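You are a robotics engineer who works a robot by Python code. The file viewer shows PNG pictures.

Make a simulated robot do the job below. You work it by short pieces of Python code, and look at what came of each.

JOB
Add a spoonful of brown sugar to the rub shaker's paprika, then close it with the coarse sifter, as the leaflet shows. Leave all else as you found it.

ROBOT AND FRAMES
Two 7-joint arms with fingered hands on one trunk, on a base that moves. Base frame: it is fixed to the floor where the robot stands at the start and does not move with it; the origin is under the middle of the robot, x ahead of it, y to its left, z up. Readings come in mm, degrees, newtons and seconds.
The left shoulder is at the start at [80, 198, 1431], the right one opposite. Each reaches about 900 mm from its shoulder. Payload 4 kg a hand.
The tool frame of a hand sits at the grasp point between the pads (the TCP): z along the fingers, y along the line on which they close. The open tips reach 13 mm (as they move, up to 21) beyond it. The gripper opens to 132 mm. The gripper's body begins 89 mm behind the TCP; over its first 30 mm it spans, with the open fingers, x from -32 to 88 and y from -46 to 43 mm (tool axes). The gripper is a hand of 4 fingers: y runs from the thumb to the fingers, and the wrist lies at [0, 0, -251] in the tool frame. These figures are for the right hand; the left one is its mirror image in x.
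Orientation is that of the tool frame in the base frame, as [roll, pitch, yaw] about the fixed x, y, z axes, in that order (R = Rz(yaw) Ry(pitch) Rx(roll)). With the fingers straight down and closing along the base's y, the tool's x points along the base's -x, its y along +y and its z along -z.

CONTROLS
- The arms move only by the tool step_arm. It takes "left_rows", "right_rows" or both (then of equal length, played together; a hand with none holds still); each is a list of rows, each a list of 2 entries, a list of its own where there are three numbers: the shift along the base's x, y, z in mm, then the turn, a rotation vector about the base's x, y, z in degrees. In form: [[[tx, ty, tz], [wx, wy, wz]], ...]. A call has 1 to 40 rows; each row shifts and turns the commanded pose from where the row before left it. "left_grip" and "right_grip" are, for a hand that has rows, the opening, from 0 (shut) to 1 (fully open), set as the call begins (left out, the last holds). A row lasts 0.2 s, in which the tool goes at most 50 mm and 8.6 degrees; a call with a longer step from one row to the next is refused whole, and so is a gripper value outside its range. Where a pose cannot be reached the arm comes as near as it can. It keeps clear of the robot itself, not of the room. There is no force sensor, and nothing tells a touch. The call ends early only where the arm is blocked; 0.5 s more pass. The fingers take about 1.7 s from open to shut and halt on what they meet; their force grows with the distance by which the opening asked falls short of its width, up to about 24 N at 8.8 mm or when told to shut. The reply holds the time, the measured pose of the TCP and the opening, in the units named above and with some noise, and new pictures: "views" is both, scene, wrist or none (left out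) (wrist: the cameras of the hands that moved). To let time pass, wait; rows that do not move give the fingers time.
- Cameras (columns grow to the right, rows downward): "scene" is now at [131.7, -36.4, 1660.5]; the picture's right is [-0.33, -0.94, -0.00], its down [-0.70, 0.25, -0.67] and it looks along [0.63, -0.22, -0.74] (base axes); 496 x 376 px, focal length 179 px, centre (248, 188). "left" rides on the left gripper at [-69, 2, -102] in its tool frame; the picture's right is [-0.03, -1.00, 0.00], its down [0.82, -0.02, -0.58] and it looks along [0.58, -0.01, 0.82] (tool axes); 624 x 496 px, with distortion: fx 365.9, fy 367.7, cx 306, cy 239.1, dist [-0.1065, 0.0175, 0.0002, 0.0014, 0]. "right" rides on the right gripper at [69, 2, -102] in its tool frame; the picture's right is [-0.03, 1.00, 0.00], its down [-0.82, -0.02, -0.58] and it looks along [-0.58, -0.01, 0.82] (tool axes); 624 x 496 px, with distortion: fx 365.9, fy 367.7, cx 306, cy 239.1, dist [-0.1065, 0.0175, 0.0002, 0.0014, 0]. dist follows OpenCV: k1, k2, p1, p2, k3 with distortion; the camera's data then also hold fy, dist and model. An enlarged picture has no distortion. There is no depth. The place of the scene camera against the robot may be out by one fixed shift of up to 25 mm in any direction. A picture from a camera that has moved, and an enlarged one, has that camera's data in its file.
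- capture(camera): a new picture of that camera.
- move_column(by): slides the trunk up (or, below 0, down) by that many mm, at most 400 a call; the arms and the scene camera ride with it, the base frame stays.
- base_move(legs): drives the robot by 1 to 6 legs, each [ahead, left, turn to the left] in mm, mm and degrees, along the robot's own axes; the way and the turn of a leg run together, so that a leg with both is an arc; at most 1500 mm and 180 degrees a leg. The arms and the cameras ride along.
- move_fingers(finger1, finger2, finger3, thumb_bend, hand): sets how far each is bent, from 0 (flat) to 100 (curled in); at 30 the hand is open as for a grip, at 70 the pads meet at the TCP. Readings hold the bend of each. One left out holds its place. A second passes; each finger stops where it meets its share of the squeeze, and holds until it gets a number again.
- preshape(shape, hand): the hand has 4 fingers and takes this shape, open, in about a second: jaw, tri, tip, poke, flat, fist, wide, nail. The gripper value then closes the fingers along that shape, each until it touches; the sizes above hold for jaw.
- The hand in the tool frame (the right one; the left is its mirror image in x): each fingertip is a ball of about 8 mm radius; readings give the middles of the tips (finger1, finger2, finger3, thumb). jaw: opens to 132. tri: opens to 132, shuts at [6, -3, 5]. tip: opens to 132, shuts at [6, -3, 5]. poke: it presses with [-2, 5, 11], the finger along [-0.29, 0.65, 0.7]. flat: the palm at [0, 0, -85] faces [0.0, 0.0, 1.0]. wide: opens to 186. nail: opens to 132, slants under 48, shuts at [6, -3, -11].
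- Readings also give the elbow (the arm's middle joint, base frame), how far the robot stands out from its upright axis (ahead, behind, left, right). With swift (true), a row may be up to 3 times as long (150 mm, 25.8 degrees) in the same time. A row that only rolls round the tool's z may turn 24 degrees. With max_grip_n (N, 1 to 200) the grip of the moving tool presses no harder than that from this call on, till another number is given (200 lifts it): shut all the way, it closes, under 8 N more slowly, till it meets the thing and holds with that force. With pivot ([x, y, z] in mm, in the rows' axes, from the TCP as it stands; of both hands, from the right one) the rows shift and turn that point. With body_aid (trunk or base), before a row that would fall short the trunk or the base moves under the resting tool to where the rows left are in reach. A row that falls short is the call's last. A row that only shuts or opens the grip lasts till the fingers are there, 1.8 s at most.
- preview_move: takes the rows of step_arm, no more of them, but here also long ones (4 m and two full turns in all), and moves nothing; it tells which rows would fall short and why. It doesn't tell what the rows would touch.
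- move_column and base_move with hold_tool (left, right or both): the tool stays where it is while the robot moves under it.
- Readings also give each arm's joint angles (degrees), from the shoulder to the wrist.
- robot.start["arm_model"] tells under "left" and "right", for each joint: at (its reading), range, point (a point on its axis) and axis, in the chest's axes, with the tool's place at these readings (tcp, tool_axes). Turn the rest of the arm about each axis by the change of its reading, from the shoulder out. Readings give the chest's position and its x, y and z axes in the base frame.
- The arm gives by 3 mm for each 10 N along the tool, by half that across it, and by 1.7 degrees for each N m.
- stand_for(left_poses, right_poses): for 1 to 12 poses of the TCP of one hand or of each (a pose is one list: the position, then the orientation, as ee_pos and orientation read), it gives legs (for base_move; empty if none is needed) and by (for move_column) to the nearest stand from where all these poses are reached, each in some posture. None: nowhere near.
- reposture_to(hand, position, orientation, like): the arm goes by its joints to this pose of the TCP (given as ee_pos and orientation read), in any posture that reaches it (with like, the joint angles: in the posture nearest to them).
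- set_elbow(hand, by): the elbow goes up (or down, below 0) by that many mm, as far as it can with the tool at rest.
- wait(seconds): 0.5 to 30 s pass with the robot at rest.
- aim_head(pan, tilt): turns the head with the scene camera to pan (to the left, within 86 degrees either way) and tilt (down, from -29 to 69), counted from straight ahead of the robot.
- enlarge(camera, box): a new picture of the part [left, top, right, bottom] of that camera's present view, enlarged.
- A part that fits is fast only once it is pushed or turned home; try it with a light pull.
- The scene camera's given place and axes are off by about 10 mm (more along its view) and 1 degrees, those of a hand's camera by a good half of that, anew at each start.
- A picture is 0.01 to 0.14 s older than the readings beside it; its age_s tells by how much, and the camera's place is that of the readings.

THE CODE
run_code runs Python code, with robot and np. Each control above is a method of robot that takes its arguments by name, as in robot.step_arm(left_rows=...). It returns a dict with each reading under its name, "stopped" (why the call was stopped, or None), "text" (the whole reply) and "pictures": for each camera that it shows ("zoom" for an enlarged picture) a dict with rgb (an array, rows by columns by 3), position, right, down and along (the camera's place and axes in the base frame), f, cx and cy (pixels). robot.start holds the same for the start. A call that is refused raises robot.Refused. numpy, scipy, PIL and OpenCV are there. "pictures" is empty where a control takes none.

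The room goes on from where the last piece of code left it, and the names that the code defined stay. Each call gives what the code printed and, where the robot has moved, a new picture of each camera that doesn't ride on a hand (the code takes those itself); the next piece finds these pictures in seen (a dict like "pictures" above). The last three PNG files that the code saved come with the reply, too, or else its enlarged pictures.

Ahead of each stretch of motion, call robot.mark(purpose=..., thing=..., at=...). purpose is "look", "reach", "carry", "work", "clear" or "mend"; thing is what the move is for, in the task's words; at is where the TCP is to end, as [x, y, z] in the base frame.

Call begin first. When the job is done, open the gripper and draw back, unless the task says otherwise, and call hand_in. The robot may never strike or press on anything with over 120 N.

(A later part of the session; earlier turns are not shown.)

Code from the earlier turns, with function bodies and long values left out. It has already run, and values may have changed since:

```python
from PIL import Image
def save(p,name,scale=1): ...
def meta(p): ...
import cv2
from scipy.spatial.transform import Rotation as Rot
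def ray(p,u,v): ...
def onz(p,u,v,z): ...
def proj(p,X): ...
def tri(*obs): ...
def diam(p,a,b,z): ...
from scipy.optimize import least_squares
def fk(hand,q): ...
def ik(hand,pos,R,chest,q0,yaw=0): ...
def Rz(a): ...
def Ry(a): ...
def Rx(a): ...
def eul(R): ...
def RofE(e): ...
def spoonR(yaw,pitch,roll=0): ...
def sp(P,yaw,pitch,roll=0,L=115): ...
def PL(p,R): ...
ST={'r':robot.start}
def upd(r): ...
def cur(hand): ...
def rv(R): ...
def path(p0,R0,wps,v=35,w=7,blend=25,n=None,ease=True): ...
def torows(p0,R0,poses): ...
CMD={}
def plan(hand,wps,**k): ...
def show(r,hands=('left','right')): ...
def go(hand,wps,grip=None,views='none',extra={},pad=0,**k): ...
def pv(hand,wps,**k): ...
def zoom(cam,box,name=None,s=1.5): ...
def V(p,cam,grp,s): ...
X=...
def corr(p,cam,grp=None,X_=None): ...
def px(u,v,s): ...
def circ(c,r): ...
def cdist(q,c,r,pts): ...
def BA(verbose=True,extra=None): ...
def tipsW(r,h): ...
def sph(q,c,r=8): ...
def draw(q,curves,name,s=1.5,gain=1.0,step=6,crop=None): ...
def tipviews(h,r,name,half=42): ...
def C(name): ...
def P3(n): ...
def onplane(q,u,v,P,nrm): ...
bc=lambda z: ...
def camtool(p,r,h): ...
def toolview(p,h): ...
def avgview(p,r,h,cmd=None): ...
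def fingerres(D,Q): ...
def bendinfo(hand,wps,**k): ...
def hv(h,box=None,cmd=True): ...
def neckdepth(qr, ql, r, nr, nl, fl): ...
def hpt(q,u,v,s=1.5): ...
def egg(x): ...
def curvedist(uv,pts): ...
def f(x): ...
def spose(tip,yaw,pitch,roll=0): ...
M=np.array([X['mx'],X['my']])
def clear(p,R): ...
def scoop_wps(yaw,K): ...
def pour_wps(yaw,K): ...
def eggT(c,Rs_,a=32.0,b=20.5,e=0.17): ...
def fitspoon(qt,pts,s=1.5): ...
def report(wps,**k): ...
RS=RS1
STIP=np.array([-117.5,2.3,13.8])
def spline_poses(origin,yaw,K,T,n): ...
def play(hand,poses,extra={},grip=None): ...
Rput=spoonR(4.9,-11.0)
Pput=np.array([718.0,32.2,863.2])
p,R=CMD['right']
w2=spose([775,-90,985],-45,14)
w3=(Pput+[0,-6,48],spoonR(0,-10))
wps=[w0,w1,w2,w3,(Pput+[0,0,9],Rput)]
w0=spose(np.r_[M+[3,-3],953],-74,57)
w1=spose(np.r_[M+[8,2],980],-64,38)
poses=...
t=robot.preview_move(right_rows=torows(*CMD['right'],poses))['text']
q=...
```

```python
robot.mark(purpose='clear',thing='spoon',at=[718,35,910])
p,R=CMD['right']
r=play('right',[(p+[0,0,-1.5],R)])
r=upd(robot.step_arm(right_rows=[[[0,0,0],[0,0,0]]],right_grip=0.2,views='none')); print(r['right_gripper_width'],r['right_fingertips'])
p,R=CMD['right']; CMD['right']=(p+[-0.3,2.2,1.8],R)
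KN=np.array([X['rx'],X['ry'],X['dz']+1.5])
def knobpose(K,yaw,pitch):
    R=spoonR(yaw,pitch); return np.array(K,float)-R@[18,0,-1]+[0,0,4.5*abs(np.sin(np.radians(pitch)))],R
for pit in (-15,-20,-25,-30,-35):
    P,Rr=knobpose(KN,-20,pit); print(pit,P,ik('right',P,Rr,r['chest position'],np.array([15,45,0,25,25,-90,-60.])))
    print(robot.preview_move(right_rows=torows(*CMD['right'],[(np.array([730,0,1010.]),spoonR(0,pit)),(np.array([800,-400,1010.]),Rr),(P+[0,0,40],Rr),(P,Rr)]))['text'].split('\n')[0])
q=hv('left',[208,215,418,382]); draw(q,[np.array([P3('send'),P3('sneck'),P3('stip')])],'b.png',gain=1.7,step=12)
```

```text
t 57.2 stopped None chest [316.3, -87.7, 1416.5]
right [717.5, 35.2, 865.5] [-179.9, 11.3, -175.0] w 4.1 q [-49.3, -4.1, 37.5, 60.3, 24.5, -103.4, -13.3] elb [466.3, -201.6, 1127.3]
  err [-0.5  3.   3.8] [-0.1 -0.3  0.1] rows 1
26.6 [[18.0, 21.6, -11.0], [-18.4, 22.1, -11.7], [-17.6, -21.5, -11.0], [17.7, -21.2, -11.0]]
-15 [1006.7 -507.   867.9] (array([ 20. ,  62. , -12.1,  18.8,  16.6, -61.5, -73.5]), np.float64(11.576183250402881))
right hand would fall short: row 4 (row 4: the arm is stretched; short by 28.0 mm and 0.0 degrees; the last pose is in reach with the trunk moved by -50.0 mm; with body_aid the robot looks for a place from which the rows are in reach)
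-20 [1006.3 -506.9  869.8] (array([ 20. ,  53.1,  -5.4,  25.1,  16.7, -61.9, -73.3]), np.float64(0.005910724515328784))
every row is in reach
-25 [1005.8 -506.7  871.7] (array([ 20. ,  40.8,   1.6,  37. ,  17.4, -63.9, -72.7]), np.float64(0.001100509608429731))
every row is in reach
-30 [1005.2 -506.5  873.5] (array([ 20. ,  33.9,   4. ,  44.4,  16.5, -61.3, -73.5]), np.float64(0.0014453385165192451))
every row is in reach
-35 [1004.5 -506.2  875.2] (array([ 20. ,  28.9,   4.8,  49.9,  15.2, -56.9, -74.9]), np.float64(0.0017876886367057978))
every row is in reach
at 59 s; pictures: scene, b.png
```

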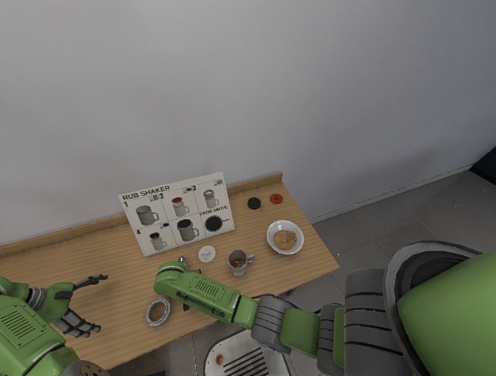

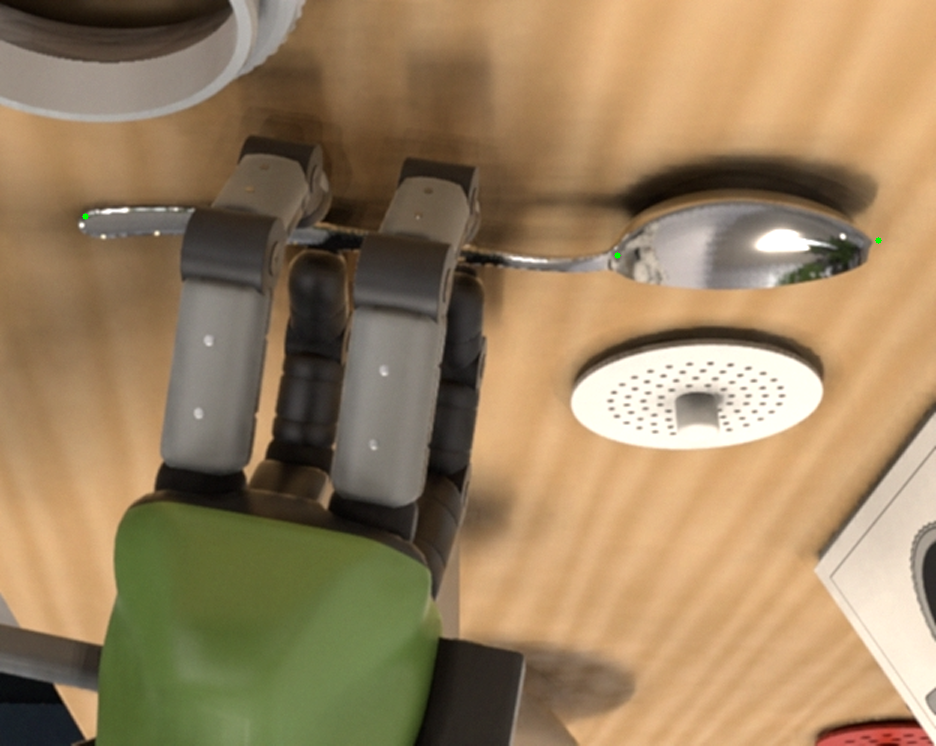

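```python
PIT=-24
Pk,Rk=knobpose(KN,-20,PIT); p,R=CMD['right']
wps=[(p+[0,0,45],R),([755,-50,1010],spoonR(0,-20)),([790,-260,1010],spoonR(-8,PIT)),([940,-455,975],Rk),(Pk+[0,0,32],Rk)]
bendinfo('right',wps,v=42,blend=35); rr=pv('right',wps,v=42,blend=35)
if 'every row' in rr['text']:
    robot.mark(purpose='reach',thing='coarse sifter (red)',at=[float(x) for x in Pk])
    r=go('right',wps,v=42,blend=35); print(r['right_fingertips'])
    q=hv('right'); pr17=q
    draw(q,[circ([X['rx'],X['ry'],X['dz']],X['dr']),circ(P3('rk'),6.5)],'a.png',gain=1.3)
    q=corr(zoom('scene',[150,235,250,320]),'scene'); draw(q,[],'b.png',s=2)
```

```text
[717.7  34.4 878. ] [ -48.9   -4.9   39.2   61.2   26.1 -106.1  -12.5] 0.0
[720.2  28.9 906.6] [ -48.4   -7.3   43.4   63.9   28.5 -111.7  -10.5] 0.0
[729.1   8.7 939.5] [ -46.6  -11.7   48.1   68.7   29.7 -116.8   -9.3] 0.0
[740.3 -16.8 970.1] [ -44.1  -15.9   52.    73.9   30.2 -120.6   -9.2] 0.0
[751.2 -43.6 998. ] [ -41.3  -19.5   55.2   78.6   30.6 -123.6   -9.8] 0.0
[ 759.7  -78.5 1009.8] [ -36.9  -23.1   56.3   83.2   30.7 -124.1  -12.6] 0.0
[ 766.5 -119.3 1010. ] [ -31.2  -26.5   55.8   87.6   30.7 -122.7  -17.4] 0.0
[ 773.4 -160.2 1010. ] [ -24.8  -28.9   55.    91.3   30.8 -120.9  -22.8] 0.0
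[ 780.2 -201.  1010. ] [ -18.   -30.4   53.9   94.    31.2 -118.9  -28.7] 0.0
[ 787.9 -241.5 1009.7] [ -10.8  -30.7   52.7   95.6   32.  -116.9  -34.8] 0.0
[ 804.4 -277.9 1006.6] [  -4.2  -28.    51.4   93.8   32.8 -115.   -40. ] 0.0
[ 828.9 -310.6 1000.9] [   1.1  -22.7   49.6   89.2   33.1 -113.1  -43.9] 0.0
[ 853.9 -343.1  995.1] [   5.7  -16.7   47.3   84.1   33.  -110.8  -47.3] 0.0
[ 878.9 -375.6  989.2] [   9.5  -10.2   44.6   78.4   32.4 -108.1  -50.3] 0.0
[ 903.9 -408.1  983.4] [  12.9   -3.2   41.3   72.4   31.3 -104.8  -53. ] 0.0
[ 928.9 -440.   976.6] [  15.7    4.4   37.3   65.8   29.8 -100.7  -55.6] 0.0
[ 953.8 -465.5  959.4] [ 17.6  12.5  31.6  58.5  27.3 -94.1 -59.4] 0.0
[ 978.7 -485.3  933. ] [ 18.8  21.7  23.9  49.8  24.1 -84.9 -64.2] 0.0
[ 997.3 -499.9  912.8] [ 19.7  30.4  16.7  41.8  21.4 -76.6 -68.1] 0.0
[1005.9 -506.7  903.3] [ 20.   35.5  12.5  37.2  20.  -72.  -70.1] 0.0
every row is in reach
right fingertips at the last pose, as now bent (base frame): [[993.0, -481.0, 904.0], [1024.0, -491.0, 919.0], [1010.0, -532.0, 919.0], [979.0, -521.0, 904.0]]
t 64.0 stopped None chest [318.7, -88.6, 1419.7]
right [1006.1, -506.0, 900.3] [-179.9, 24.1, 160.1] w 26.6 q [19.8, 33.4, 16.3, 34.7, 19.4, -70.8, -70.4] elb [627.3, -369.2, 1198.9]
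  err [ 0.2  0.7 -3. ] [-0.1 -0.1  0.1] rows 20
[[18.6, 21.2, -10.6], [-18.4, 22.1, -11.7], [-17.6, -21.5, -11.0], [17.7, -21.2, -11.0]]
at 64 s; pictures: scene, a.png, b.png
```

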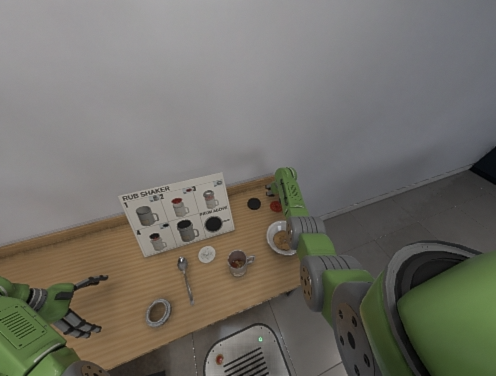

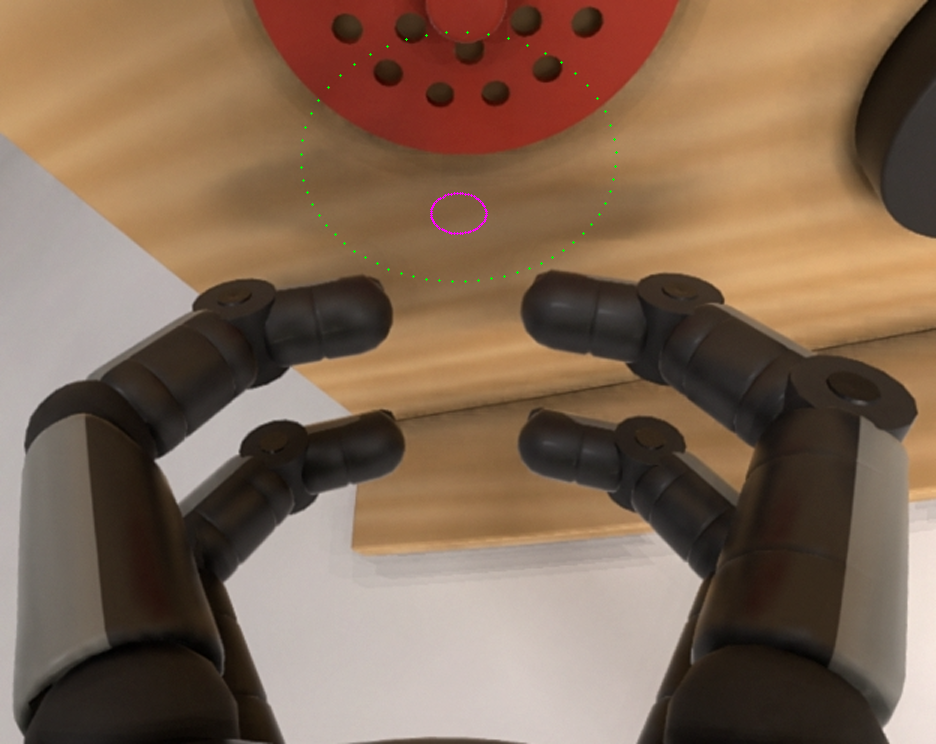

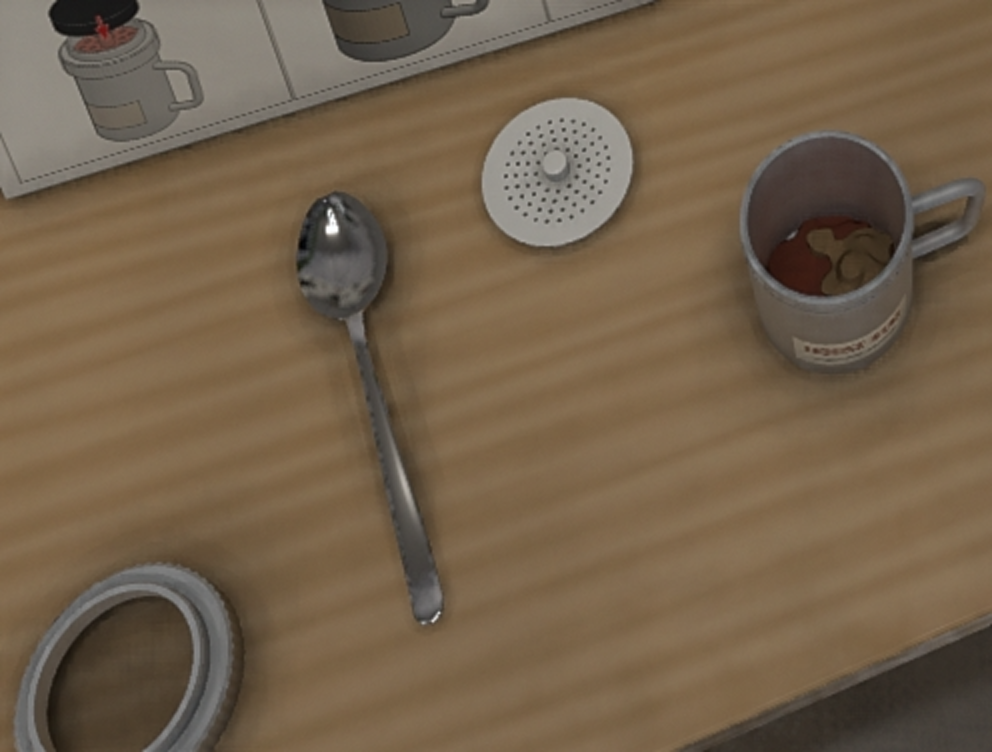

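```python
q=hv('right'); draw(q,[circ([X['rx'],X['ry'],X['dz']],X['dr']),circ(P3('rk'),6.5),circ([X['cx'],X['cy'],X['cz']],X['cr'])],'a.png',gain=1.3); print(q['age_s'],q['position'])
q=corr(zoom('scene',[235,170,315,231]),'scene'); draw(q,[circ([X['rx'],X['ry'],X['dz']],X['dr']),circ([X['cx'],X['cy'],X['cz']],X['cr']),circ(bc(X['bz']),X['br'])],'b.png',s=2)
q=hv('left',[340,330,480,441]); draw(q,[circ([X['rx'],X['ry'],X['dz']],X['dr'])]+[sph(q,t) for t in tipsW(ST['r'],'right')],'c.png',gain=1.5)
```

```text
0.053 [ 903.1 -466.8  966.5]
at 64 s; pictures: a.png, b.png, c.png
```

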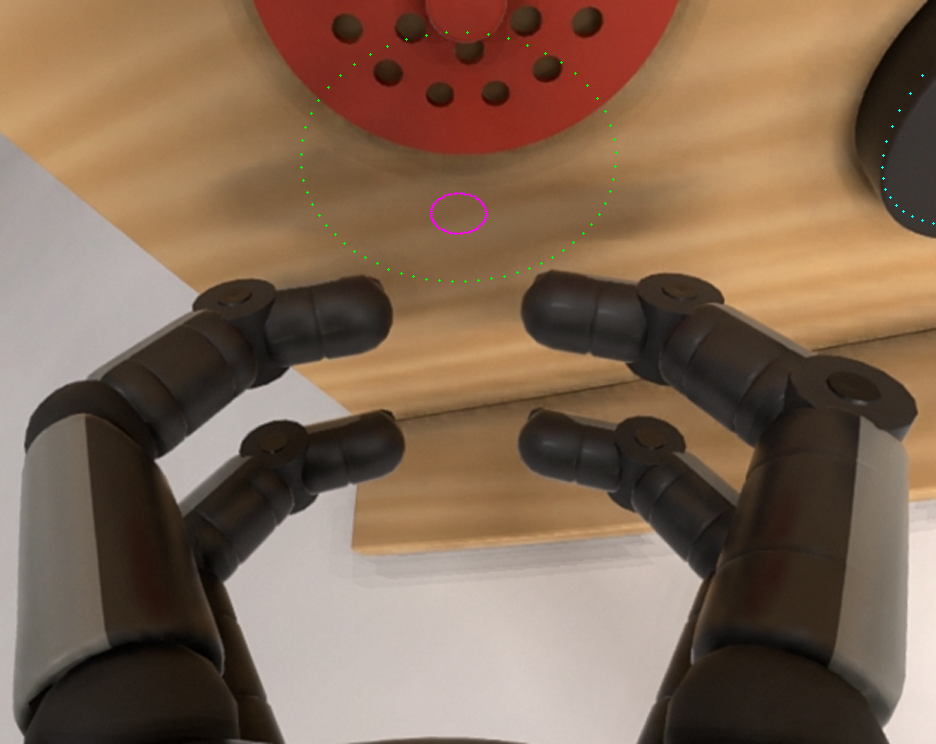

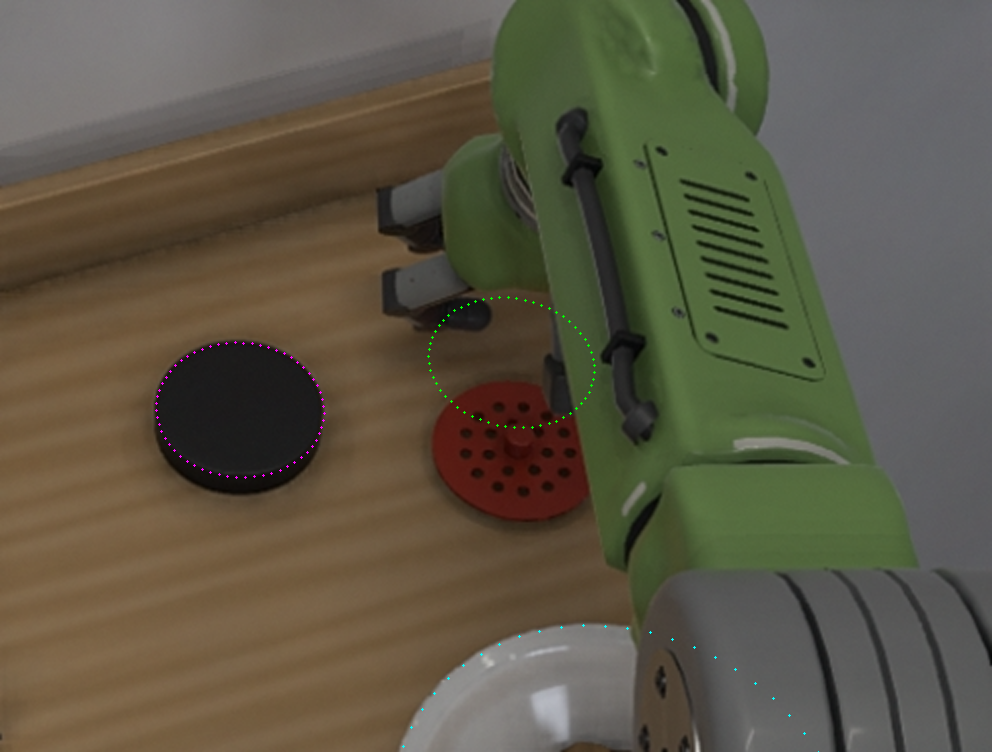

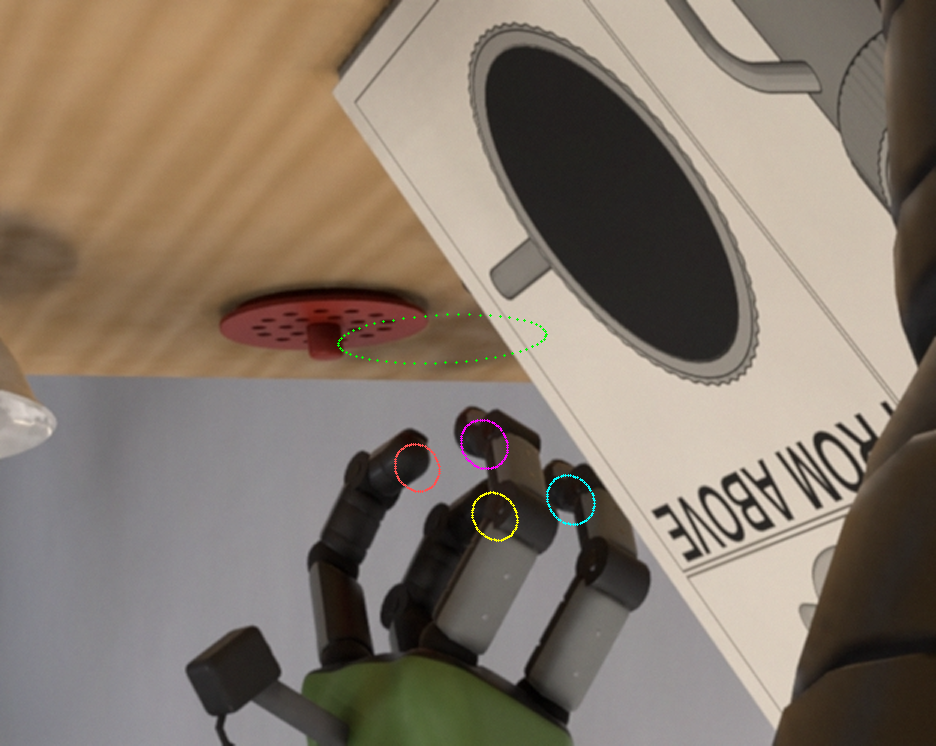

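```python
def fitcirc(obs,c0,r,fixz=None,freer=False,verbose=True):
    def un(x): return [x[0],x[1],x[2] if fixz is None else fixz],(x[3] if freer else r)
    def f(x):
        c,rr=un(x); return np.concatenate([cdist(q,c,rr,[np.array(px(*p,s)) for p in pts])*np.linalg.norm(np.array(c)-q['position'])/q['f'] for q,pts,s in obs]+[[1e-3*(x[2]-c0[2]),1e-3*(x[3]-r)]])
    s_=least_squares(f,list(c0)+[r]); c,rr=un(s_.x)
    if verbose: print('circle',np.array(c).round(2).tolist(),round(rr,2),'rms',np.sqrt(np.mean(s_.fun**2)).round(2))
    return np.array(c)
qa=hv('right'); qs=corr(zoom('scene',[235,170,315,231]),'scene')
pts=[(256,2),(283,62),(340,117),(400,145),(465,154),(540,141),(610,98),(655,48),(677,2)]
c1=fitcirc([(qa,pts,1.5)],[940,-480,862],38.1)
c2=fitcirc([(qa,pts,1.5)],[940,-480,862],38.1,fixz=X['dz']+1)
c3=fitcirc([(qs,[(432,444),(510,381),(525,520),(455,494),(575,503)],2)],[940,-480,862],38.1,fixz=X['dz']+1)
print(onz(qa,*px(466,42,1.5),X['rk_2']+1),onz(qa,*px(426,5,1.5),X['rk_2']+1),onz(qa,*px(506,5,1.5),X['rk_2']+1))
print(tipsW(ST['r'],'right'))
```

```text
circle [944.61, -481.78, 864.6] 38.1 rms 0.21
circle [946.43, -482.44, 862.58] 38.1 rms 0.41
circle [944.05, -480.41, 862.58] 38.1 rms 0.47
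[ 951.2 -484.3  872.8] [ 942.8 -488.1  872.8] [ 947.6 -475.9  872.8]
[[ 993.3 -478.8  902.3]
 [1024.9 -489.3  918.5]
 [1009.7 -530.1  917.6]
 [ 979.5 -518.9  903.1]]
at 64 s; pictures: 181_zoom.png
```

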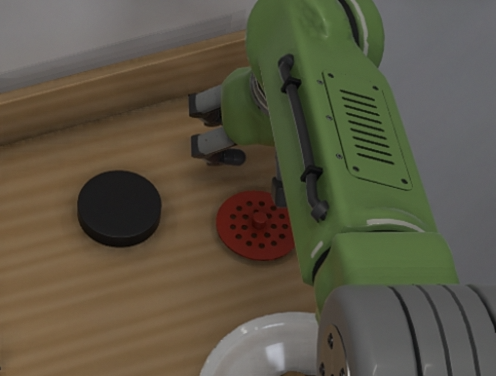

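```python
p,R=CMD['right']; CMD['right']=(p+[0,0,-2.2],R)
PIT=-15; KN=np.array([945.0,-482.0,864.0]); Pk,Rk=knobpose(KN,-20,PIT)
robot.mark(purpose='reach',thing='coarse sifter (red)',at=[float(x) for x in Pk])
r=go('right',[(Pk+[0,0,20],Rk)],v=20,w=4); print(r['right_fingertips'])
qa=hv('right'); pr18=qa
draw(qa,[circ(KN,38.1),circ(KN+[0,0,10.3],6.7)]+[sph(qa,t) for t in tipsW(r,'right')],'a.png',gain=1.3,step=10)
q=hv('left',[350,345,450,425]); draw(q,[circ(KN,38.1)]+[sph(q,t) for t in tipsW(r,'right')],'c.png',gain=1.5,step=10)
```

```text
t 66.1 stopped None chest [318.0, -89.0, 1425.1]
right [960.8, -489.7, 886.8] [180.0, 15.0, 160.1] w 26.6 q [20.0, 28.3, 22.2, 33.6, 23.5, -81.7, -66.7] elb [615.1, -367.9, 1199.3]
  err [-0.8 -1.7 -2.1] [-0.   0.   0.1] rows 5
[[18.6, 21.2, -10.6], [-18.4, 22.1, -11.7], [-17.6, -21.5, -11.0], [17.7, -21.2, -11.0]]
at 66 s; pictures: scene, a.png, c.png
```

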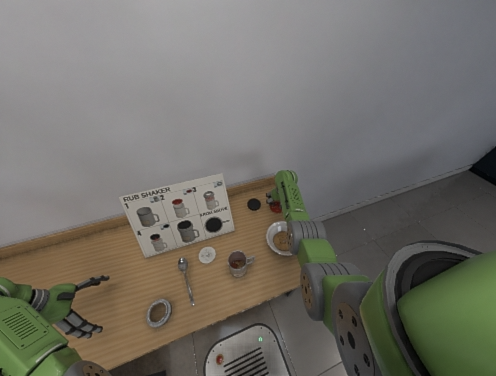

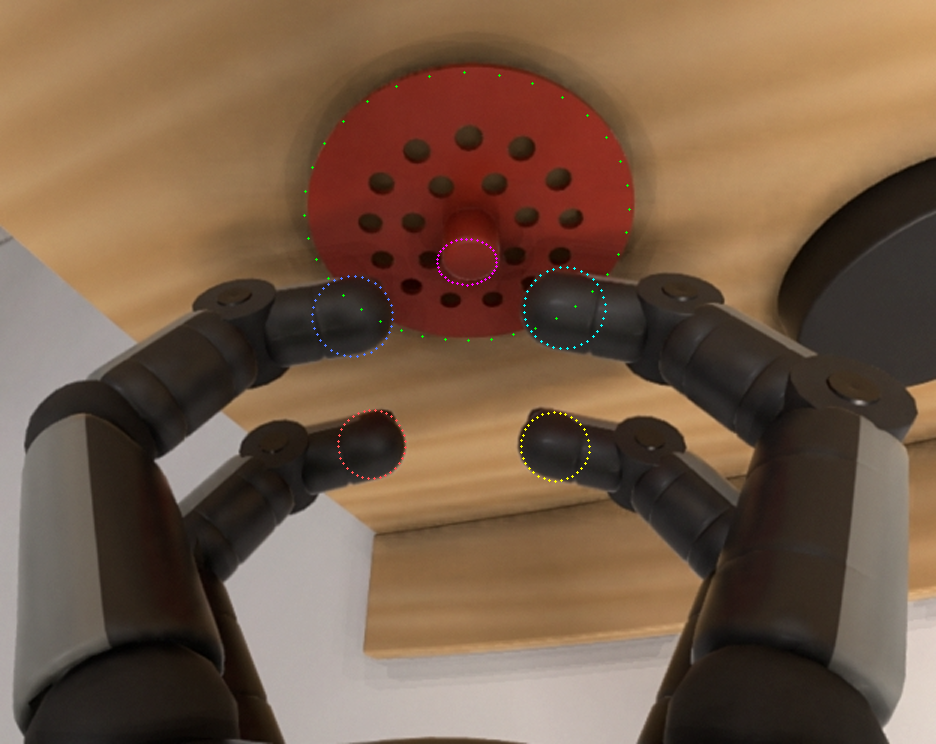

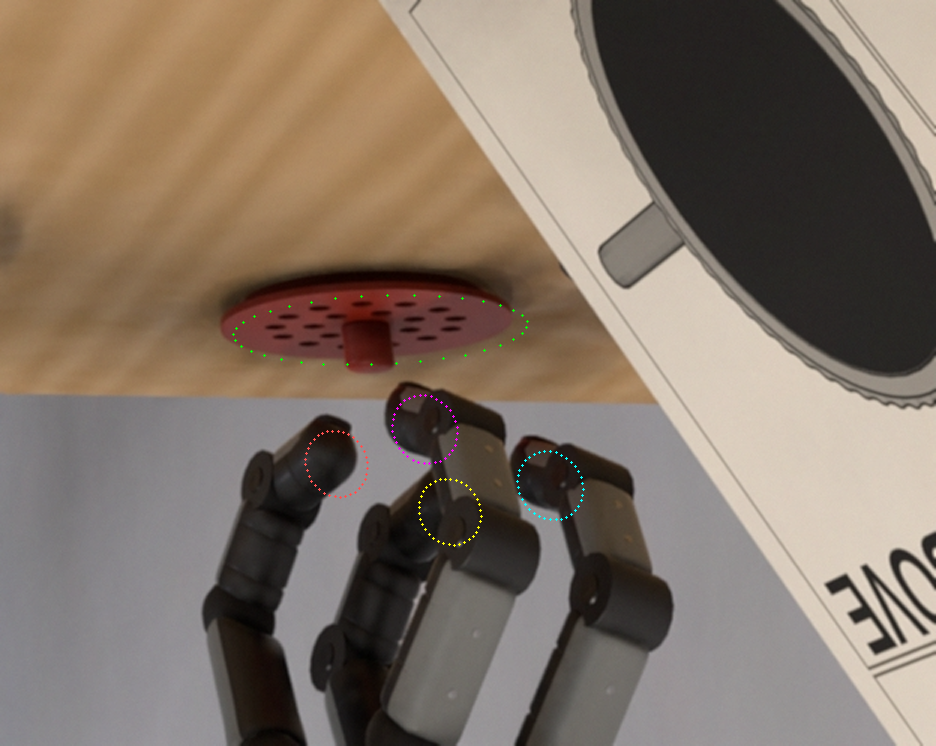

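```python
from scipy.ndimage import map_coordinates,gaussian_filter
def hvc(h,box=None):
    """view whose pose is tied to the commanded position (so fits are relative to the command)"""
    p=zoom(h,box) if box else robot.capture(camera=h)['pictures'][h]
    Rm=RofE(ST['r'][h+'_orientation']); q=corr(toolview(p,h),h); w=dict(q)
    w['position']=CMD[h][0]+Rm@q['position']
    for k in ('right','down','along'): w[k]=Rm@q[k]
    w['tool']=q; return w
def snap(q,curve,rng=6,step=5,mask=None,sig=1.0,feat=None,minmag=3):
    im=np.asarray(q['rgb']).astype(float); im=feat(im)[...,None] if feat else im
    im=gaussian_filter(im,(sig,sig,0)); uv=proj(q,curve); out=[]; H,W=im.shape[:2]
    for i in range(0,len(uv)-1,step):
        if mask is not None and not mask(i,uv[i]): continue
        t=uv[i+1]-uv[i-1 if i else -2]; t/=np.linalg.norm(t); n=np.array([-t[1],t[0]])
        s=np.arange(-rng,rng+.01,.25); P=uv[i]+s[:,None]*n
        if P.min()<1 or P[:,0].max()>W-2 or P[:,1].max()>H-2: continue
        v=np.stack([map_coordinates(im[...,c],[P[:,1],P[:,0]],order=1) for c in range(im.shape[2])],1)
        g=np.linalg.norm(np.gradient(v,.25,axis=0),axis=1); j=np.argmax(g)
        if 1<j<len(s)-2 and g[j]>minmag: out.append(P[j])
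    return np.array(out)
def fitedge(q,c0,r,rngs=(10,4),fixz=None,freer=False,**k):
    c=np.array(c0,float); rr=r
    for rng in rngs:
        pts=snap(q,circ(c,rr),rng,**k); sc=np.linalg.norm(c-q['position'])/q['f']
        def f(x): return np.r_[cdist(q,[x[0],x[1],x[2] if fixz is None else fixz],x[3] if freer else r,pts)*sc,1e-3*(x[2]-c0[2]),1e-3*(x[3]-r)]
        s=least_squares(f,list(c)+[rr],loss='cauchy',f_scale=0.15); c=s.x[:3].copy(); rr=s.x[3] if freer else r
        if fixz is not None: c[2]=fixz
    print('edge fit',c.round(2).tolist(),round(rr,2),'n',len(pts),'inliers',int((np.abs(s.fun)<0.3).sum())-2); return c,pts
def drawpts(q,curves,pts,name,s=1.5,gain=1.3,step=10):
    im=draw(q,curves,None,s=s,gain=gain,step=step)
    for u,v in pts: cv2.circle(im,(int(round((u+.5)*s-.5)),int(round((v+.5)*s-.5))),2,(255,255,255),-1)
    Image.fromarray(im).save(name)
redf=lambda im:(im[...,0]-im[...,1])/(im[...,0]+im[...,1]+10)*200
qa=hvc('right',[185,30,445,237])
c,pts=fitedge(qa,KN+[0,1,1],38.1,feat=redf); drawpts(qa,[circ(c,38.1),circ(c+[0,0,10.3],6.7),circ(c,6.7)],pts,'a.png')
print(CMD['right'][0])
```

```text
edge fit [944.31, -478.68, 865.76] 38.1 n 46 inliers 44
[ 961.6 -488.   888.9]
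at 66 s; pictures: a.png
```

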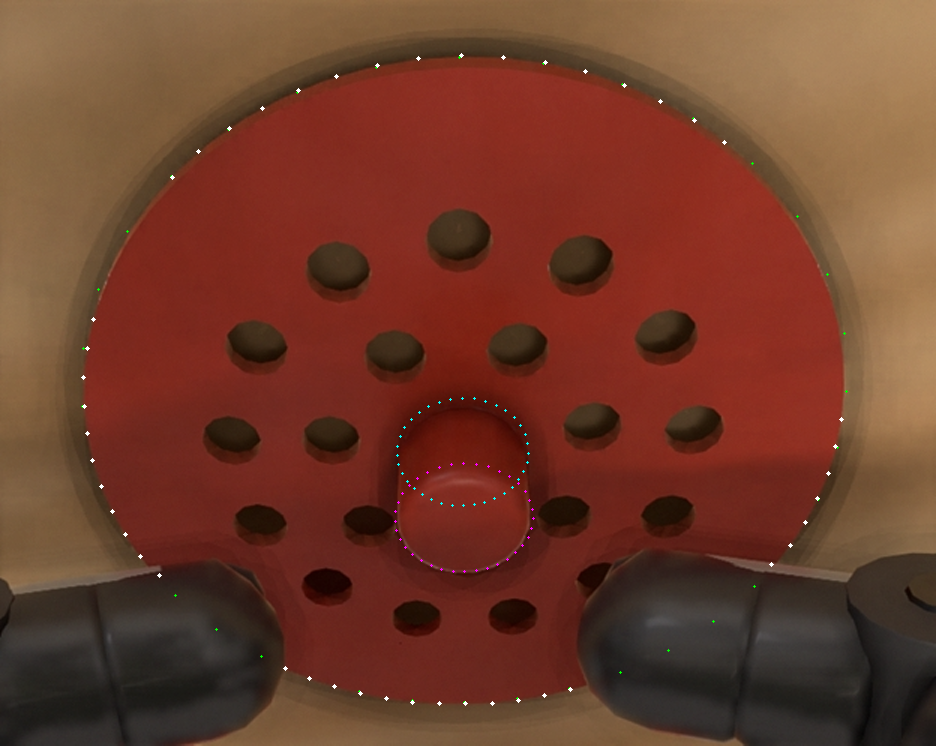

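```python
KN=np.array([c[0],c[1],866.5])
R=Rk; Pk=KN-R@[18,0,-1]+[0,0,1.8]+(R@[0,0,6.5])*[1,1,0]; print(Pk)
p,_=CMD['right']
r=play('right',[(Pk+[0,0,13],R),(Pk+[0,0,5],R),(Pk+[0,0,1.2],R),(Pk,R)])
qa=hvc('right',[185,100,445,307]); c,pts=fitedge(qa,KN-[0,0,0.7],38.1,feat=redf,rngs=(6,3)); drawpts(qa,[circ(c,38.1),circ(c+[0,0,10.5],6.7)],pts,'a.png')
print(R.T@(c+[0,0,8]-Pk))
q=hv('left',[350,345,450,425]); draw(q,[],'c.png',gain=1.7,step=10)
```

```text
[ 962.5 -485.3  872. ]
t 67.2 stopped None chest [317.9, -89.0, 1425.1]
right [962.3, -487.6, 870.3] [180.0, 14.9, 160.2] w 26.6 q [19.6, 31.0, 18.5, 31.3, 21.8, -77.5, -67.8] elb [620.0, -366.2, 1198.6]
  err [-0.2 -2.3 -1.7] [0.  0.1 0.2] rows 4
edge fit [944.19, -479.57, 864.45] 38.1 n 37 inliers 36
[18.4 -0.9 -5.4]
at 67 s; pictures: scene, a.png, c.png
```

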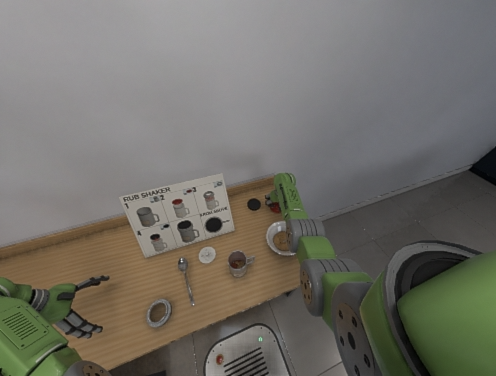

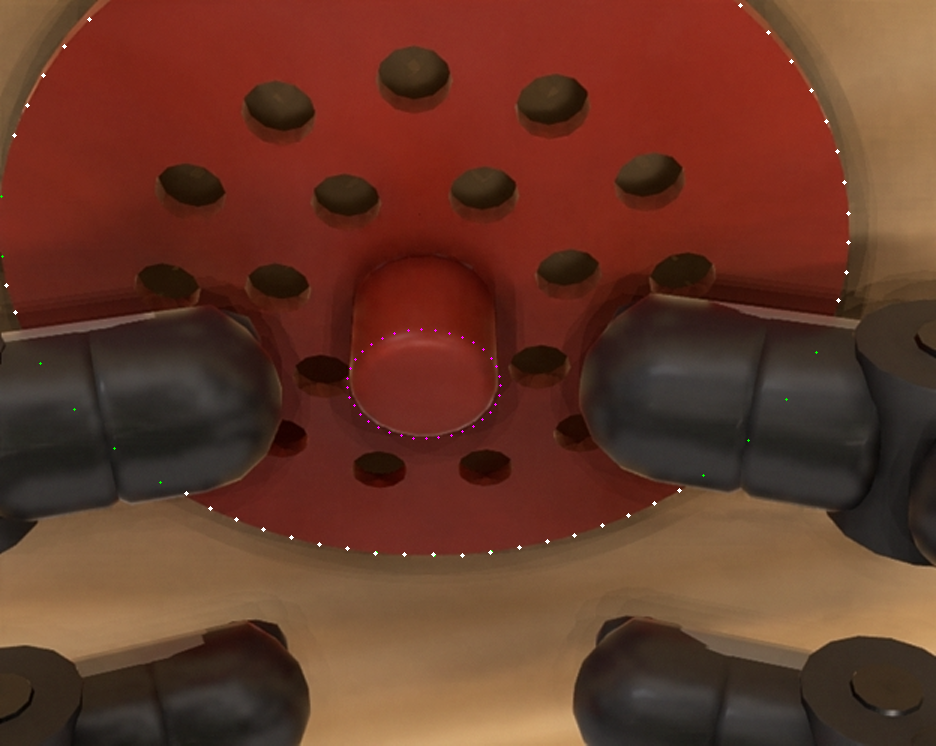

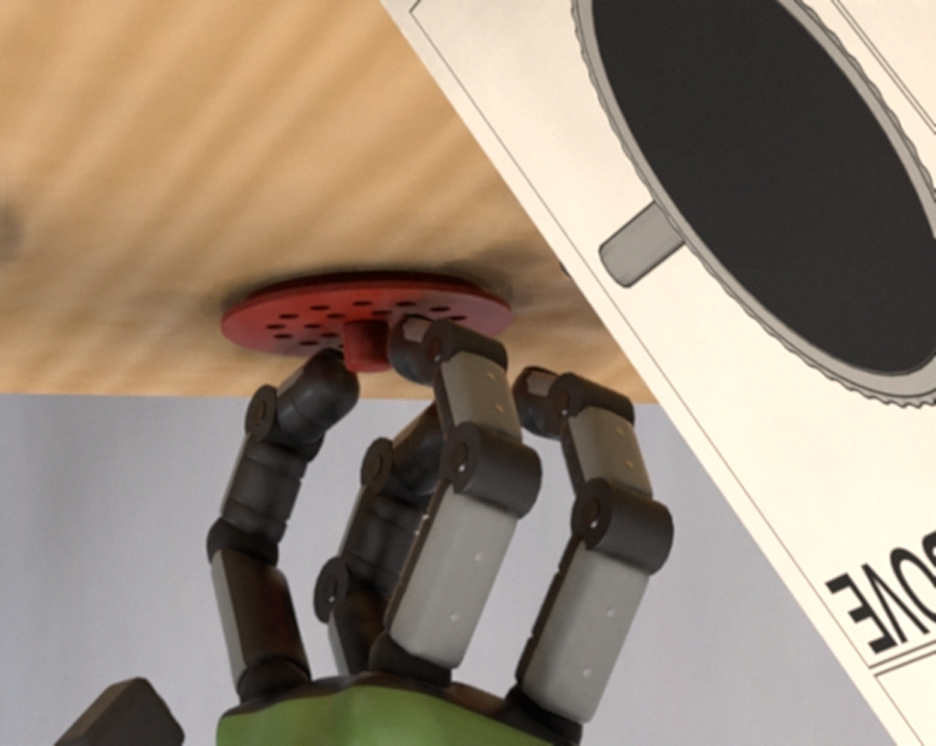

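```python
Pk=Pk+R@[0,-0.7,0]+[0,0,-1.8]
r=play('right',[(Pk,R)]*5,grip=0,extra=dict(max_grip_n=6)); print(r['right_fingertips'])
qa=hvc('right',[185,100,445,307]); c,pts=fitedge(qa,c,38.1,feat=redf,rngs=(10,3)); drawpts(qa,[circ(c,38.1),circ(c+[0,0,10.5],6.7)],pts,'a.png'); print(R.T@(c-Pk))
robot.mark(purpose='carry',thing='coarse sifter (red)',at=[float(x) for x in Pk+[0,0,20]])
r=play('right',[(Pk+[0,0,4],R),(Pk+[0,0,12],R),(Pk+[0,0,20],R)]); print(r['right_fingertips'])
qa=hvc('right',[165,90,455,321]); c2,pts=fitedge(qa,c+[0,0,20],38.1,feat=redf,rngs=(10,3)); drawpts(qa,[circ(c2,38.1),circ(c2+[0,0,10.5],6.7)],pts,'b.png'); print(R.T@(c2-CMD['right'][0]))
q=hv('left',[350,345,450,425]); draw(q,[],'c.png',gain=1.5,step=10)
```

```text
t 68.7 stopped None chest [318.1, -89.0, 1425.1]
right [962.4, -487.9, 869.0] [180.0, 15.0, 160.1] w 6.0 q [19.7, 31.4, 18.1, 31.0, 21.7, -77.0, -68.1] elb [622.2, -371.0, 1197.8]
  err [ 0.2 -2.  -1.2] [-0.   0.   0.1] rows 5
[[17.5, 12.3, -10.3], [-18.2, 6.7, -12.3], [-18.1, -6.8, -11.3], [18.5, -14.1, -10.5]]
edge fit [943.3, -480.67, 864.27] 38.1 n 33 inliers 33
[20.5 -1.5  0.7]
t 69.8 stopped None chest [317.8, -88.9, 1425.1]
right [961.8, -488.6, 890.7] [180.0, 15.1, 160.1] w 4.0 q [19.7, 28.1, 22.7, 33.7, 23.5, -82.0, -66.3] elb [617.5, -364.3, 1198.5]
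  err [-0.4 -2.7  0.5] [-0.  -0.1  0.1] rows 3
[[18.3, 9.7, -10.5], [-18.1, 5.9, -11.9], [-17.9, -6.1, -11.7], [17.8, -12.8, -11.5]]
edge fit [943.29, -480.83, 883.95] 38.1 n 40 inliers 40
[20.5 -1.7  1. ]
at 70 s; pictures: scene, a.png, b.png, c.png
```

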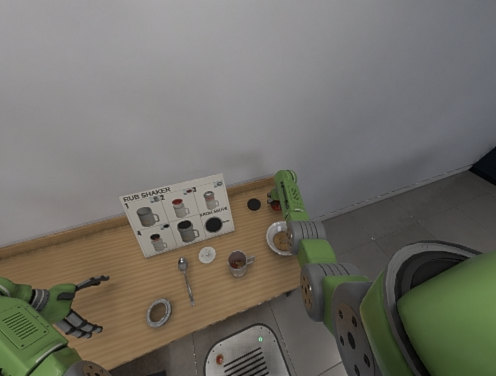

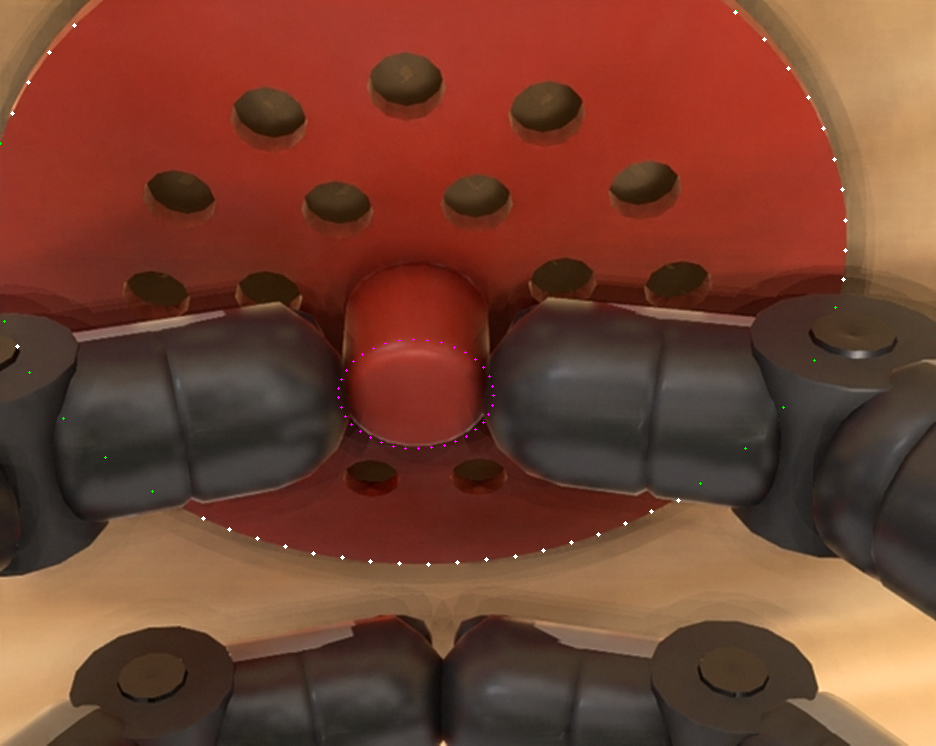

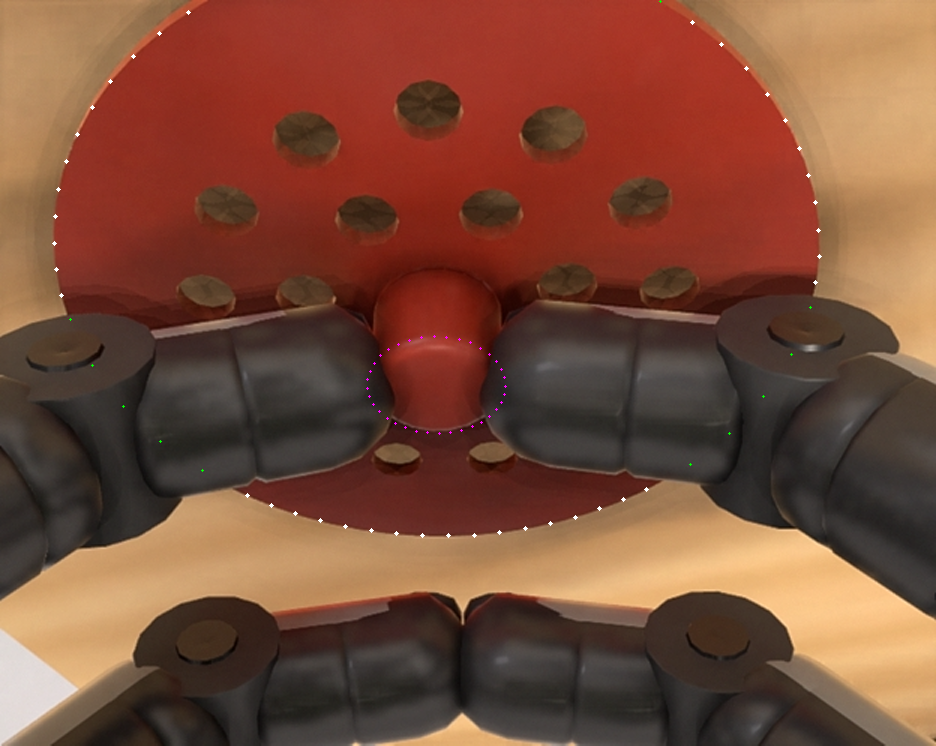

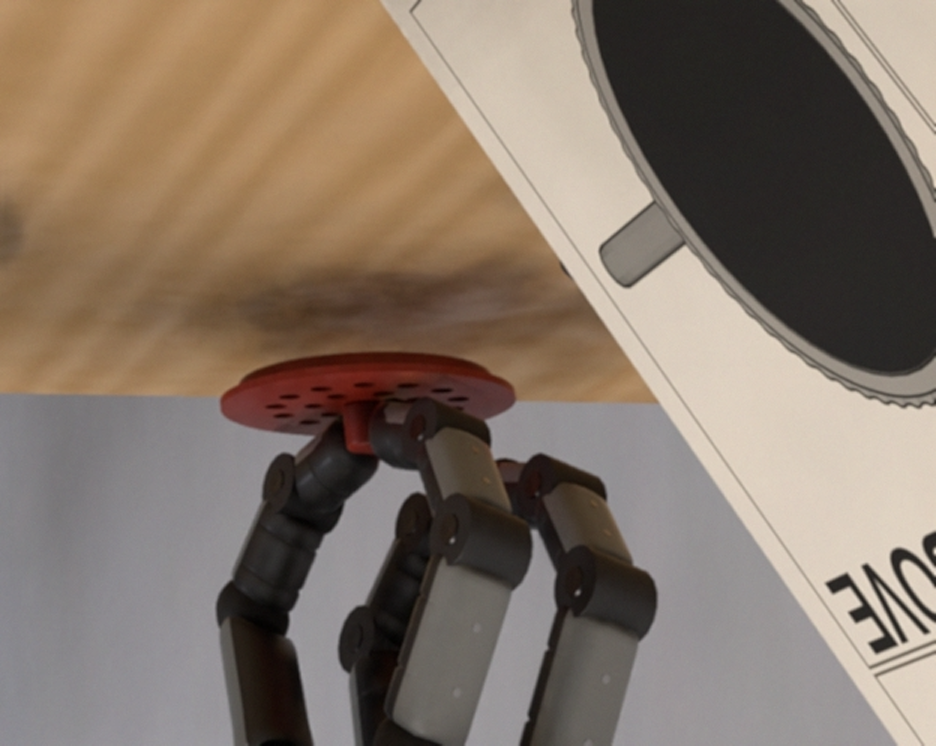

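```python
DT=np.array([20.5,-1.7,1.0]); p,R=CMD['right']; CMD['right']=(p+[-0.2,-2.2,-0.6],R)
def discpose(c,yaw): R=spoonR(yaw,PIT); return np.array(c,float)-R@DT,R
MT=np.array([707.0,-178.8,963.5])
for yaw in (20,50):
    wps=[discpose([925,-465,965],-15),discpose([780,-270,1000],yaw*0.7),discpose(MT+[0,0,30],yaw),discpose(MT+[0,0,16],yaw)]
    bendinfo('right',wps,v=32,blend=25); pv('right',wps,v=32,blend=25)
```

```text
[ 959.8 -485.6  900. ] [ 19.6  27.3  24.2  34.3  24.4 -84.2 -65.9] 0.0
[ 955.  -480.3  922.2] [ 19.4  23.   29.7  37.9  27.  -90.1 -64.8] 0.0
[ 948.4 -473.   951.7] [ 19.1  18.5  35.9  41.6  30.4 -97.3 -63.3] 0.0
[ 937.3 -458.5  971.1] [  18.2   13.3   41.4   45.6   33.4 -103.1  -62.3] 0.0
[ 920.2 -434.6  977.1] [  16.6    6.6   46.    50.5   35.8 -107.   -62.2] 0.0
[ 902.3 -409.4  981.4] [  14.8    0.2   49.9   55.2   37.8 -110.3  -62.1] 0.0
[ 884.5 -384.3  985.6] [  12.7   -5.7   53.3   59.7   39.6 -113.1  -62. ] 0.0
[ 866.6 -359.2  989.9] [  10.4  -11.2   56.2   63.9   41.3 -115.6  -61.8] 0.0
[ 848.7 -334.1  994.2] [   7.8  -16.4   58.7   67.9   42.7 -117.7  -61.5] 0.0
[ 830.8 -309.   998.5] [   4.9  -21.2   60.9   71.8   43.9 -119.6  -61. ] 0.0
[ 812.9 -283.8 1002.8] [   1.7  -25.6   62.7   75.4   44.9 -121.1  -60.4] 0.0
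[ 794.6 -259.  1005.2] [  -1.9  -29.8   64.    78.9   45.3 -122.   -59.3] 0.0
[ 775.5 -234.6 1004.2] [  -6.   -33.8   64.6   82.2   44.6 -121.8  -57.2] 0.0
[ 756.3 -210.3 1002.5] [ -10.6  -37.3   64.9   85.2   43.5 -121.3  -54.7] 0.0
[ 737.2 -186.2 1000.6] [ -15.6  -40.2   65.    87.7   42.2 -120.6  -51.9] 0.0
[ 725.6 -171.6  995.1] [ -18.9  -41.6   64.3   88.9   40.8 -119.2  -50.5] 0.0
[ 724.8 -170.5  985.8] [ -19.2  -41.2   62.8   88.8   39.7 -117.3  -51.4] 0.0
every row is in reach
right fingertips at the last pose, as now bent (base frame): [[702.0, -167.0, 993.0], [736.0, -159.0, 1003.0], [740.0, -171.0, 1003.0], [710.0, -189.0, 993.0]]
[ 959.9 -485.7  899.6] [ 19.6  27.4  24.1  34.3  24.3 -84.1 -65.9] 0.0
[ 955.2 -480.6  920.9] [ 19.4  23.2  29.3  37.7  26.8 -89.8 -64.8] 0.0
[ 949.1 -473.7  949.3] [ 19.1  18.8  35.4  41.3  30.1 -96.7 -63.4] 0.0
[ 939.2 -460.9  969.5] [  18.5   14.1   40.7   45.    33.3 -102.5  -63.3] 0.0
[ 923.3 -438.7  976.2] [  17.3    7.9   45.    49.7   36.3 -106.6  -65.2] 0.0
[ 906.2 -414.6  980.2] [  15.9    2.    48.6   54.3   39.1 -110.   -67.6] 0.0
[ 889.2 -390.5  984.2] [  14.3   -3.5   51.7   58.6   41.7 -113.1  -69.8] 0.0
[ 872.1 -366.3  988.2] [  12.5   -8.6   54.4   62.5   44.2 -116.   -71.9] 0.0
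[ 855.  -342.2  992.2] [  10.5  -13.3   56.8   66.3   46.5 -118.6  -73.8] 0.0
[ 837.9 -318.1  996.2] [   8.3  -17.6   58.9   69.7   48.7 -121.   -75.6] 0.0
[ 820.9 -293.9 1000.2] [   5.8  -21.6   60.7   73.    50.8 -123.2  -77.2] 0.0
[ 803.7 -269.8 1004. ] [   3.   -25.4   62.2   76.    52.7 -125.1  -78.6] 0.0
[ 785.9 -246.2 1005.3] [  -0.1  -29.    63.2   79.    53.7 -126.2  -79.3] 0.0
[ 767.2 -223.1 1003.9] [  -3.6  -32.4   63.6   82.2   53.8 -126.2  -79.5] 0.0
[ 748.5 -200.  1002.3] [  -7.5  -35.5   63.7   85.    53.6 -126.   -79.4] 0.0
[ 730.1 -177.3 1000.3] [ -11.7  -38.1   63.5   87.5   53.1 -125.4  -79.2] 0.0
[ 718.9 -163.6  994.9] [ -14.4  -39.2   62.6   88.8   52.2 -124.2  -79.6] 0.0
[ 718.3 -162.7  985.8] [ -14.6  -38.8   61.    88.8   51.  -122.2  -80.9] 0.0
every row is in reach
right fingertips at the last pose, as now bent (base frame): [[697.0, -171.0, 992.0], [722.0, -148.0, 1003.0], [731.0, -155.0, 1003.0], [715.0, -186.0, 992.0]]
at 70 s; pictures: scene
```

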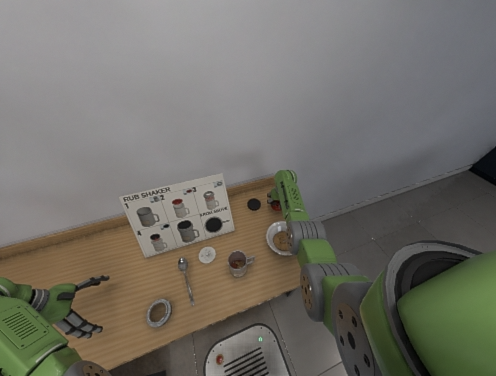

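```python
robot.mark(purpose='carry',thing='coarse sifter (onto the rub shaker)',at=[float(x) for x in discpose(MT+[0,0,2],50)[0]])
r=go('right',wps,v=32,blend=25); print(r['right_fingertips'])
p,R=CMD['right']
qa=hvc('right',[150,40,470,295]); cd,pts=fitedge(qa,p+R@DT,38.1,feat=redf,rngs=(10,3)); drawpts(qa,[circ(cd,38.1),circ(MT,37.85),circ(MT,34.8)],pts,'a.png'); print(R.T@(cd-p))
ql=hv('left',[240,360,340,440]); draw(ql,[circ(cd,38.1),circ(MT,37.85)],'b.png',gain=1.5,step=10)
qs=corr(zoom('scene',[208,238,268,284]),'scene'); draw(qs,[circ(cd,38.1),circ(MT,37.85)],'c.png',s=2,gain=1.2,step=12)
```

```text
t 73.9 stopped None chest [316.9, -88.4, 1421.8]
right [717.7, -161.9, 988.6] [-179.9, 15.1, -129.8] w 4.1 q [-14.9, -39.9, 63.0, 88.3, 51.0, -122.6, -80.5] elb [387.3, -289.7, 1151.5]
  err [-0.6  0.8  2.8] [ 0.  -0.1  0.2] rows 18
[[18.3, 9.7, -10.5], [-18.1, 5.9, -11.9], [-17.9, -6.1, -11.7], [17.8, -12.8, -11.5]]
edge fit [707.05, -178.59, 979.39] 38.1 n 50 inliers 49
[20.3 -1.6  1.2]
at 74 s; pictures: scene, a.png, b.png, c.png
```

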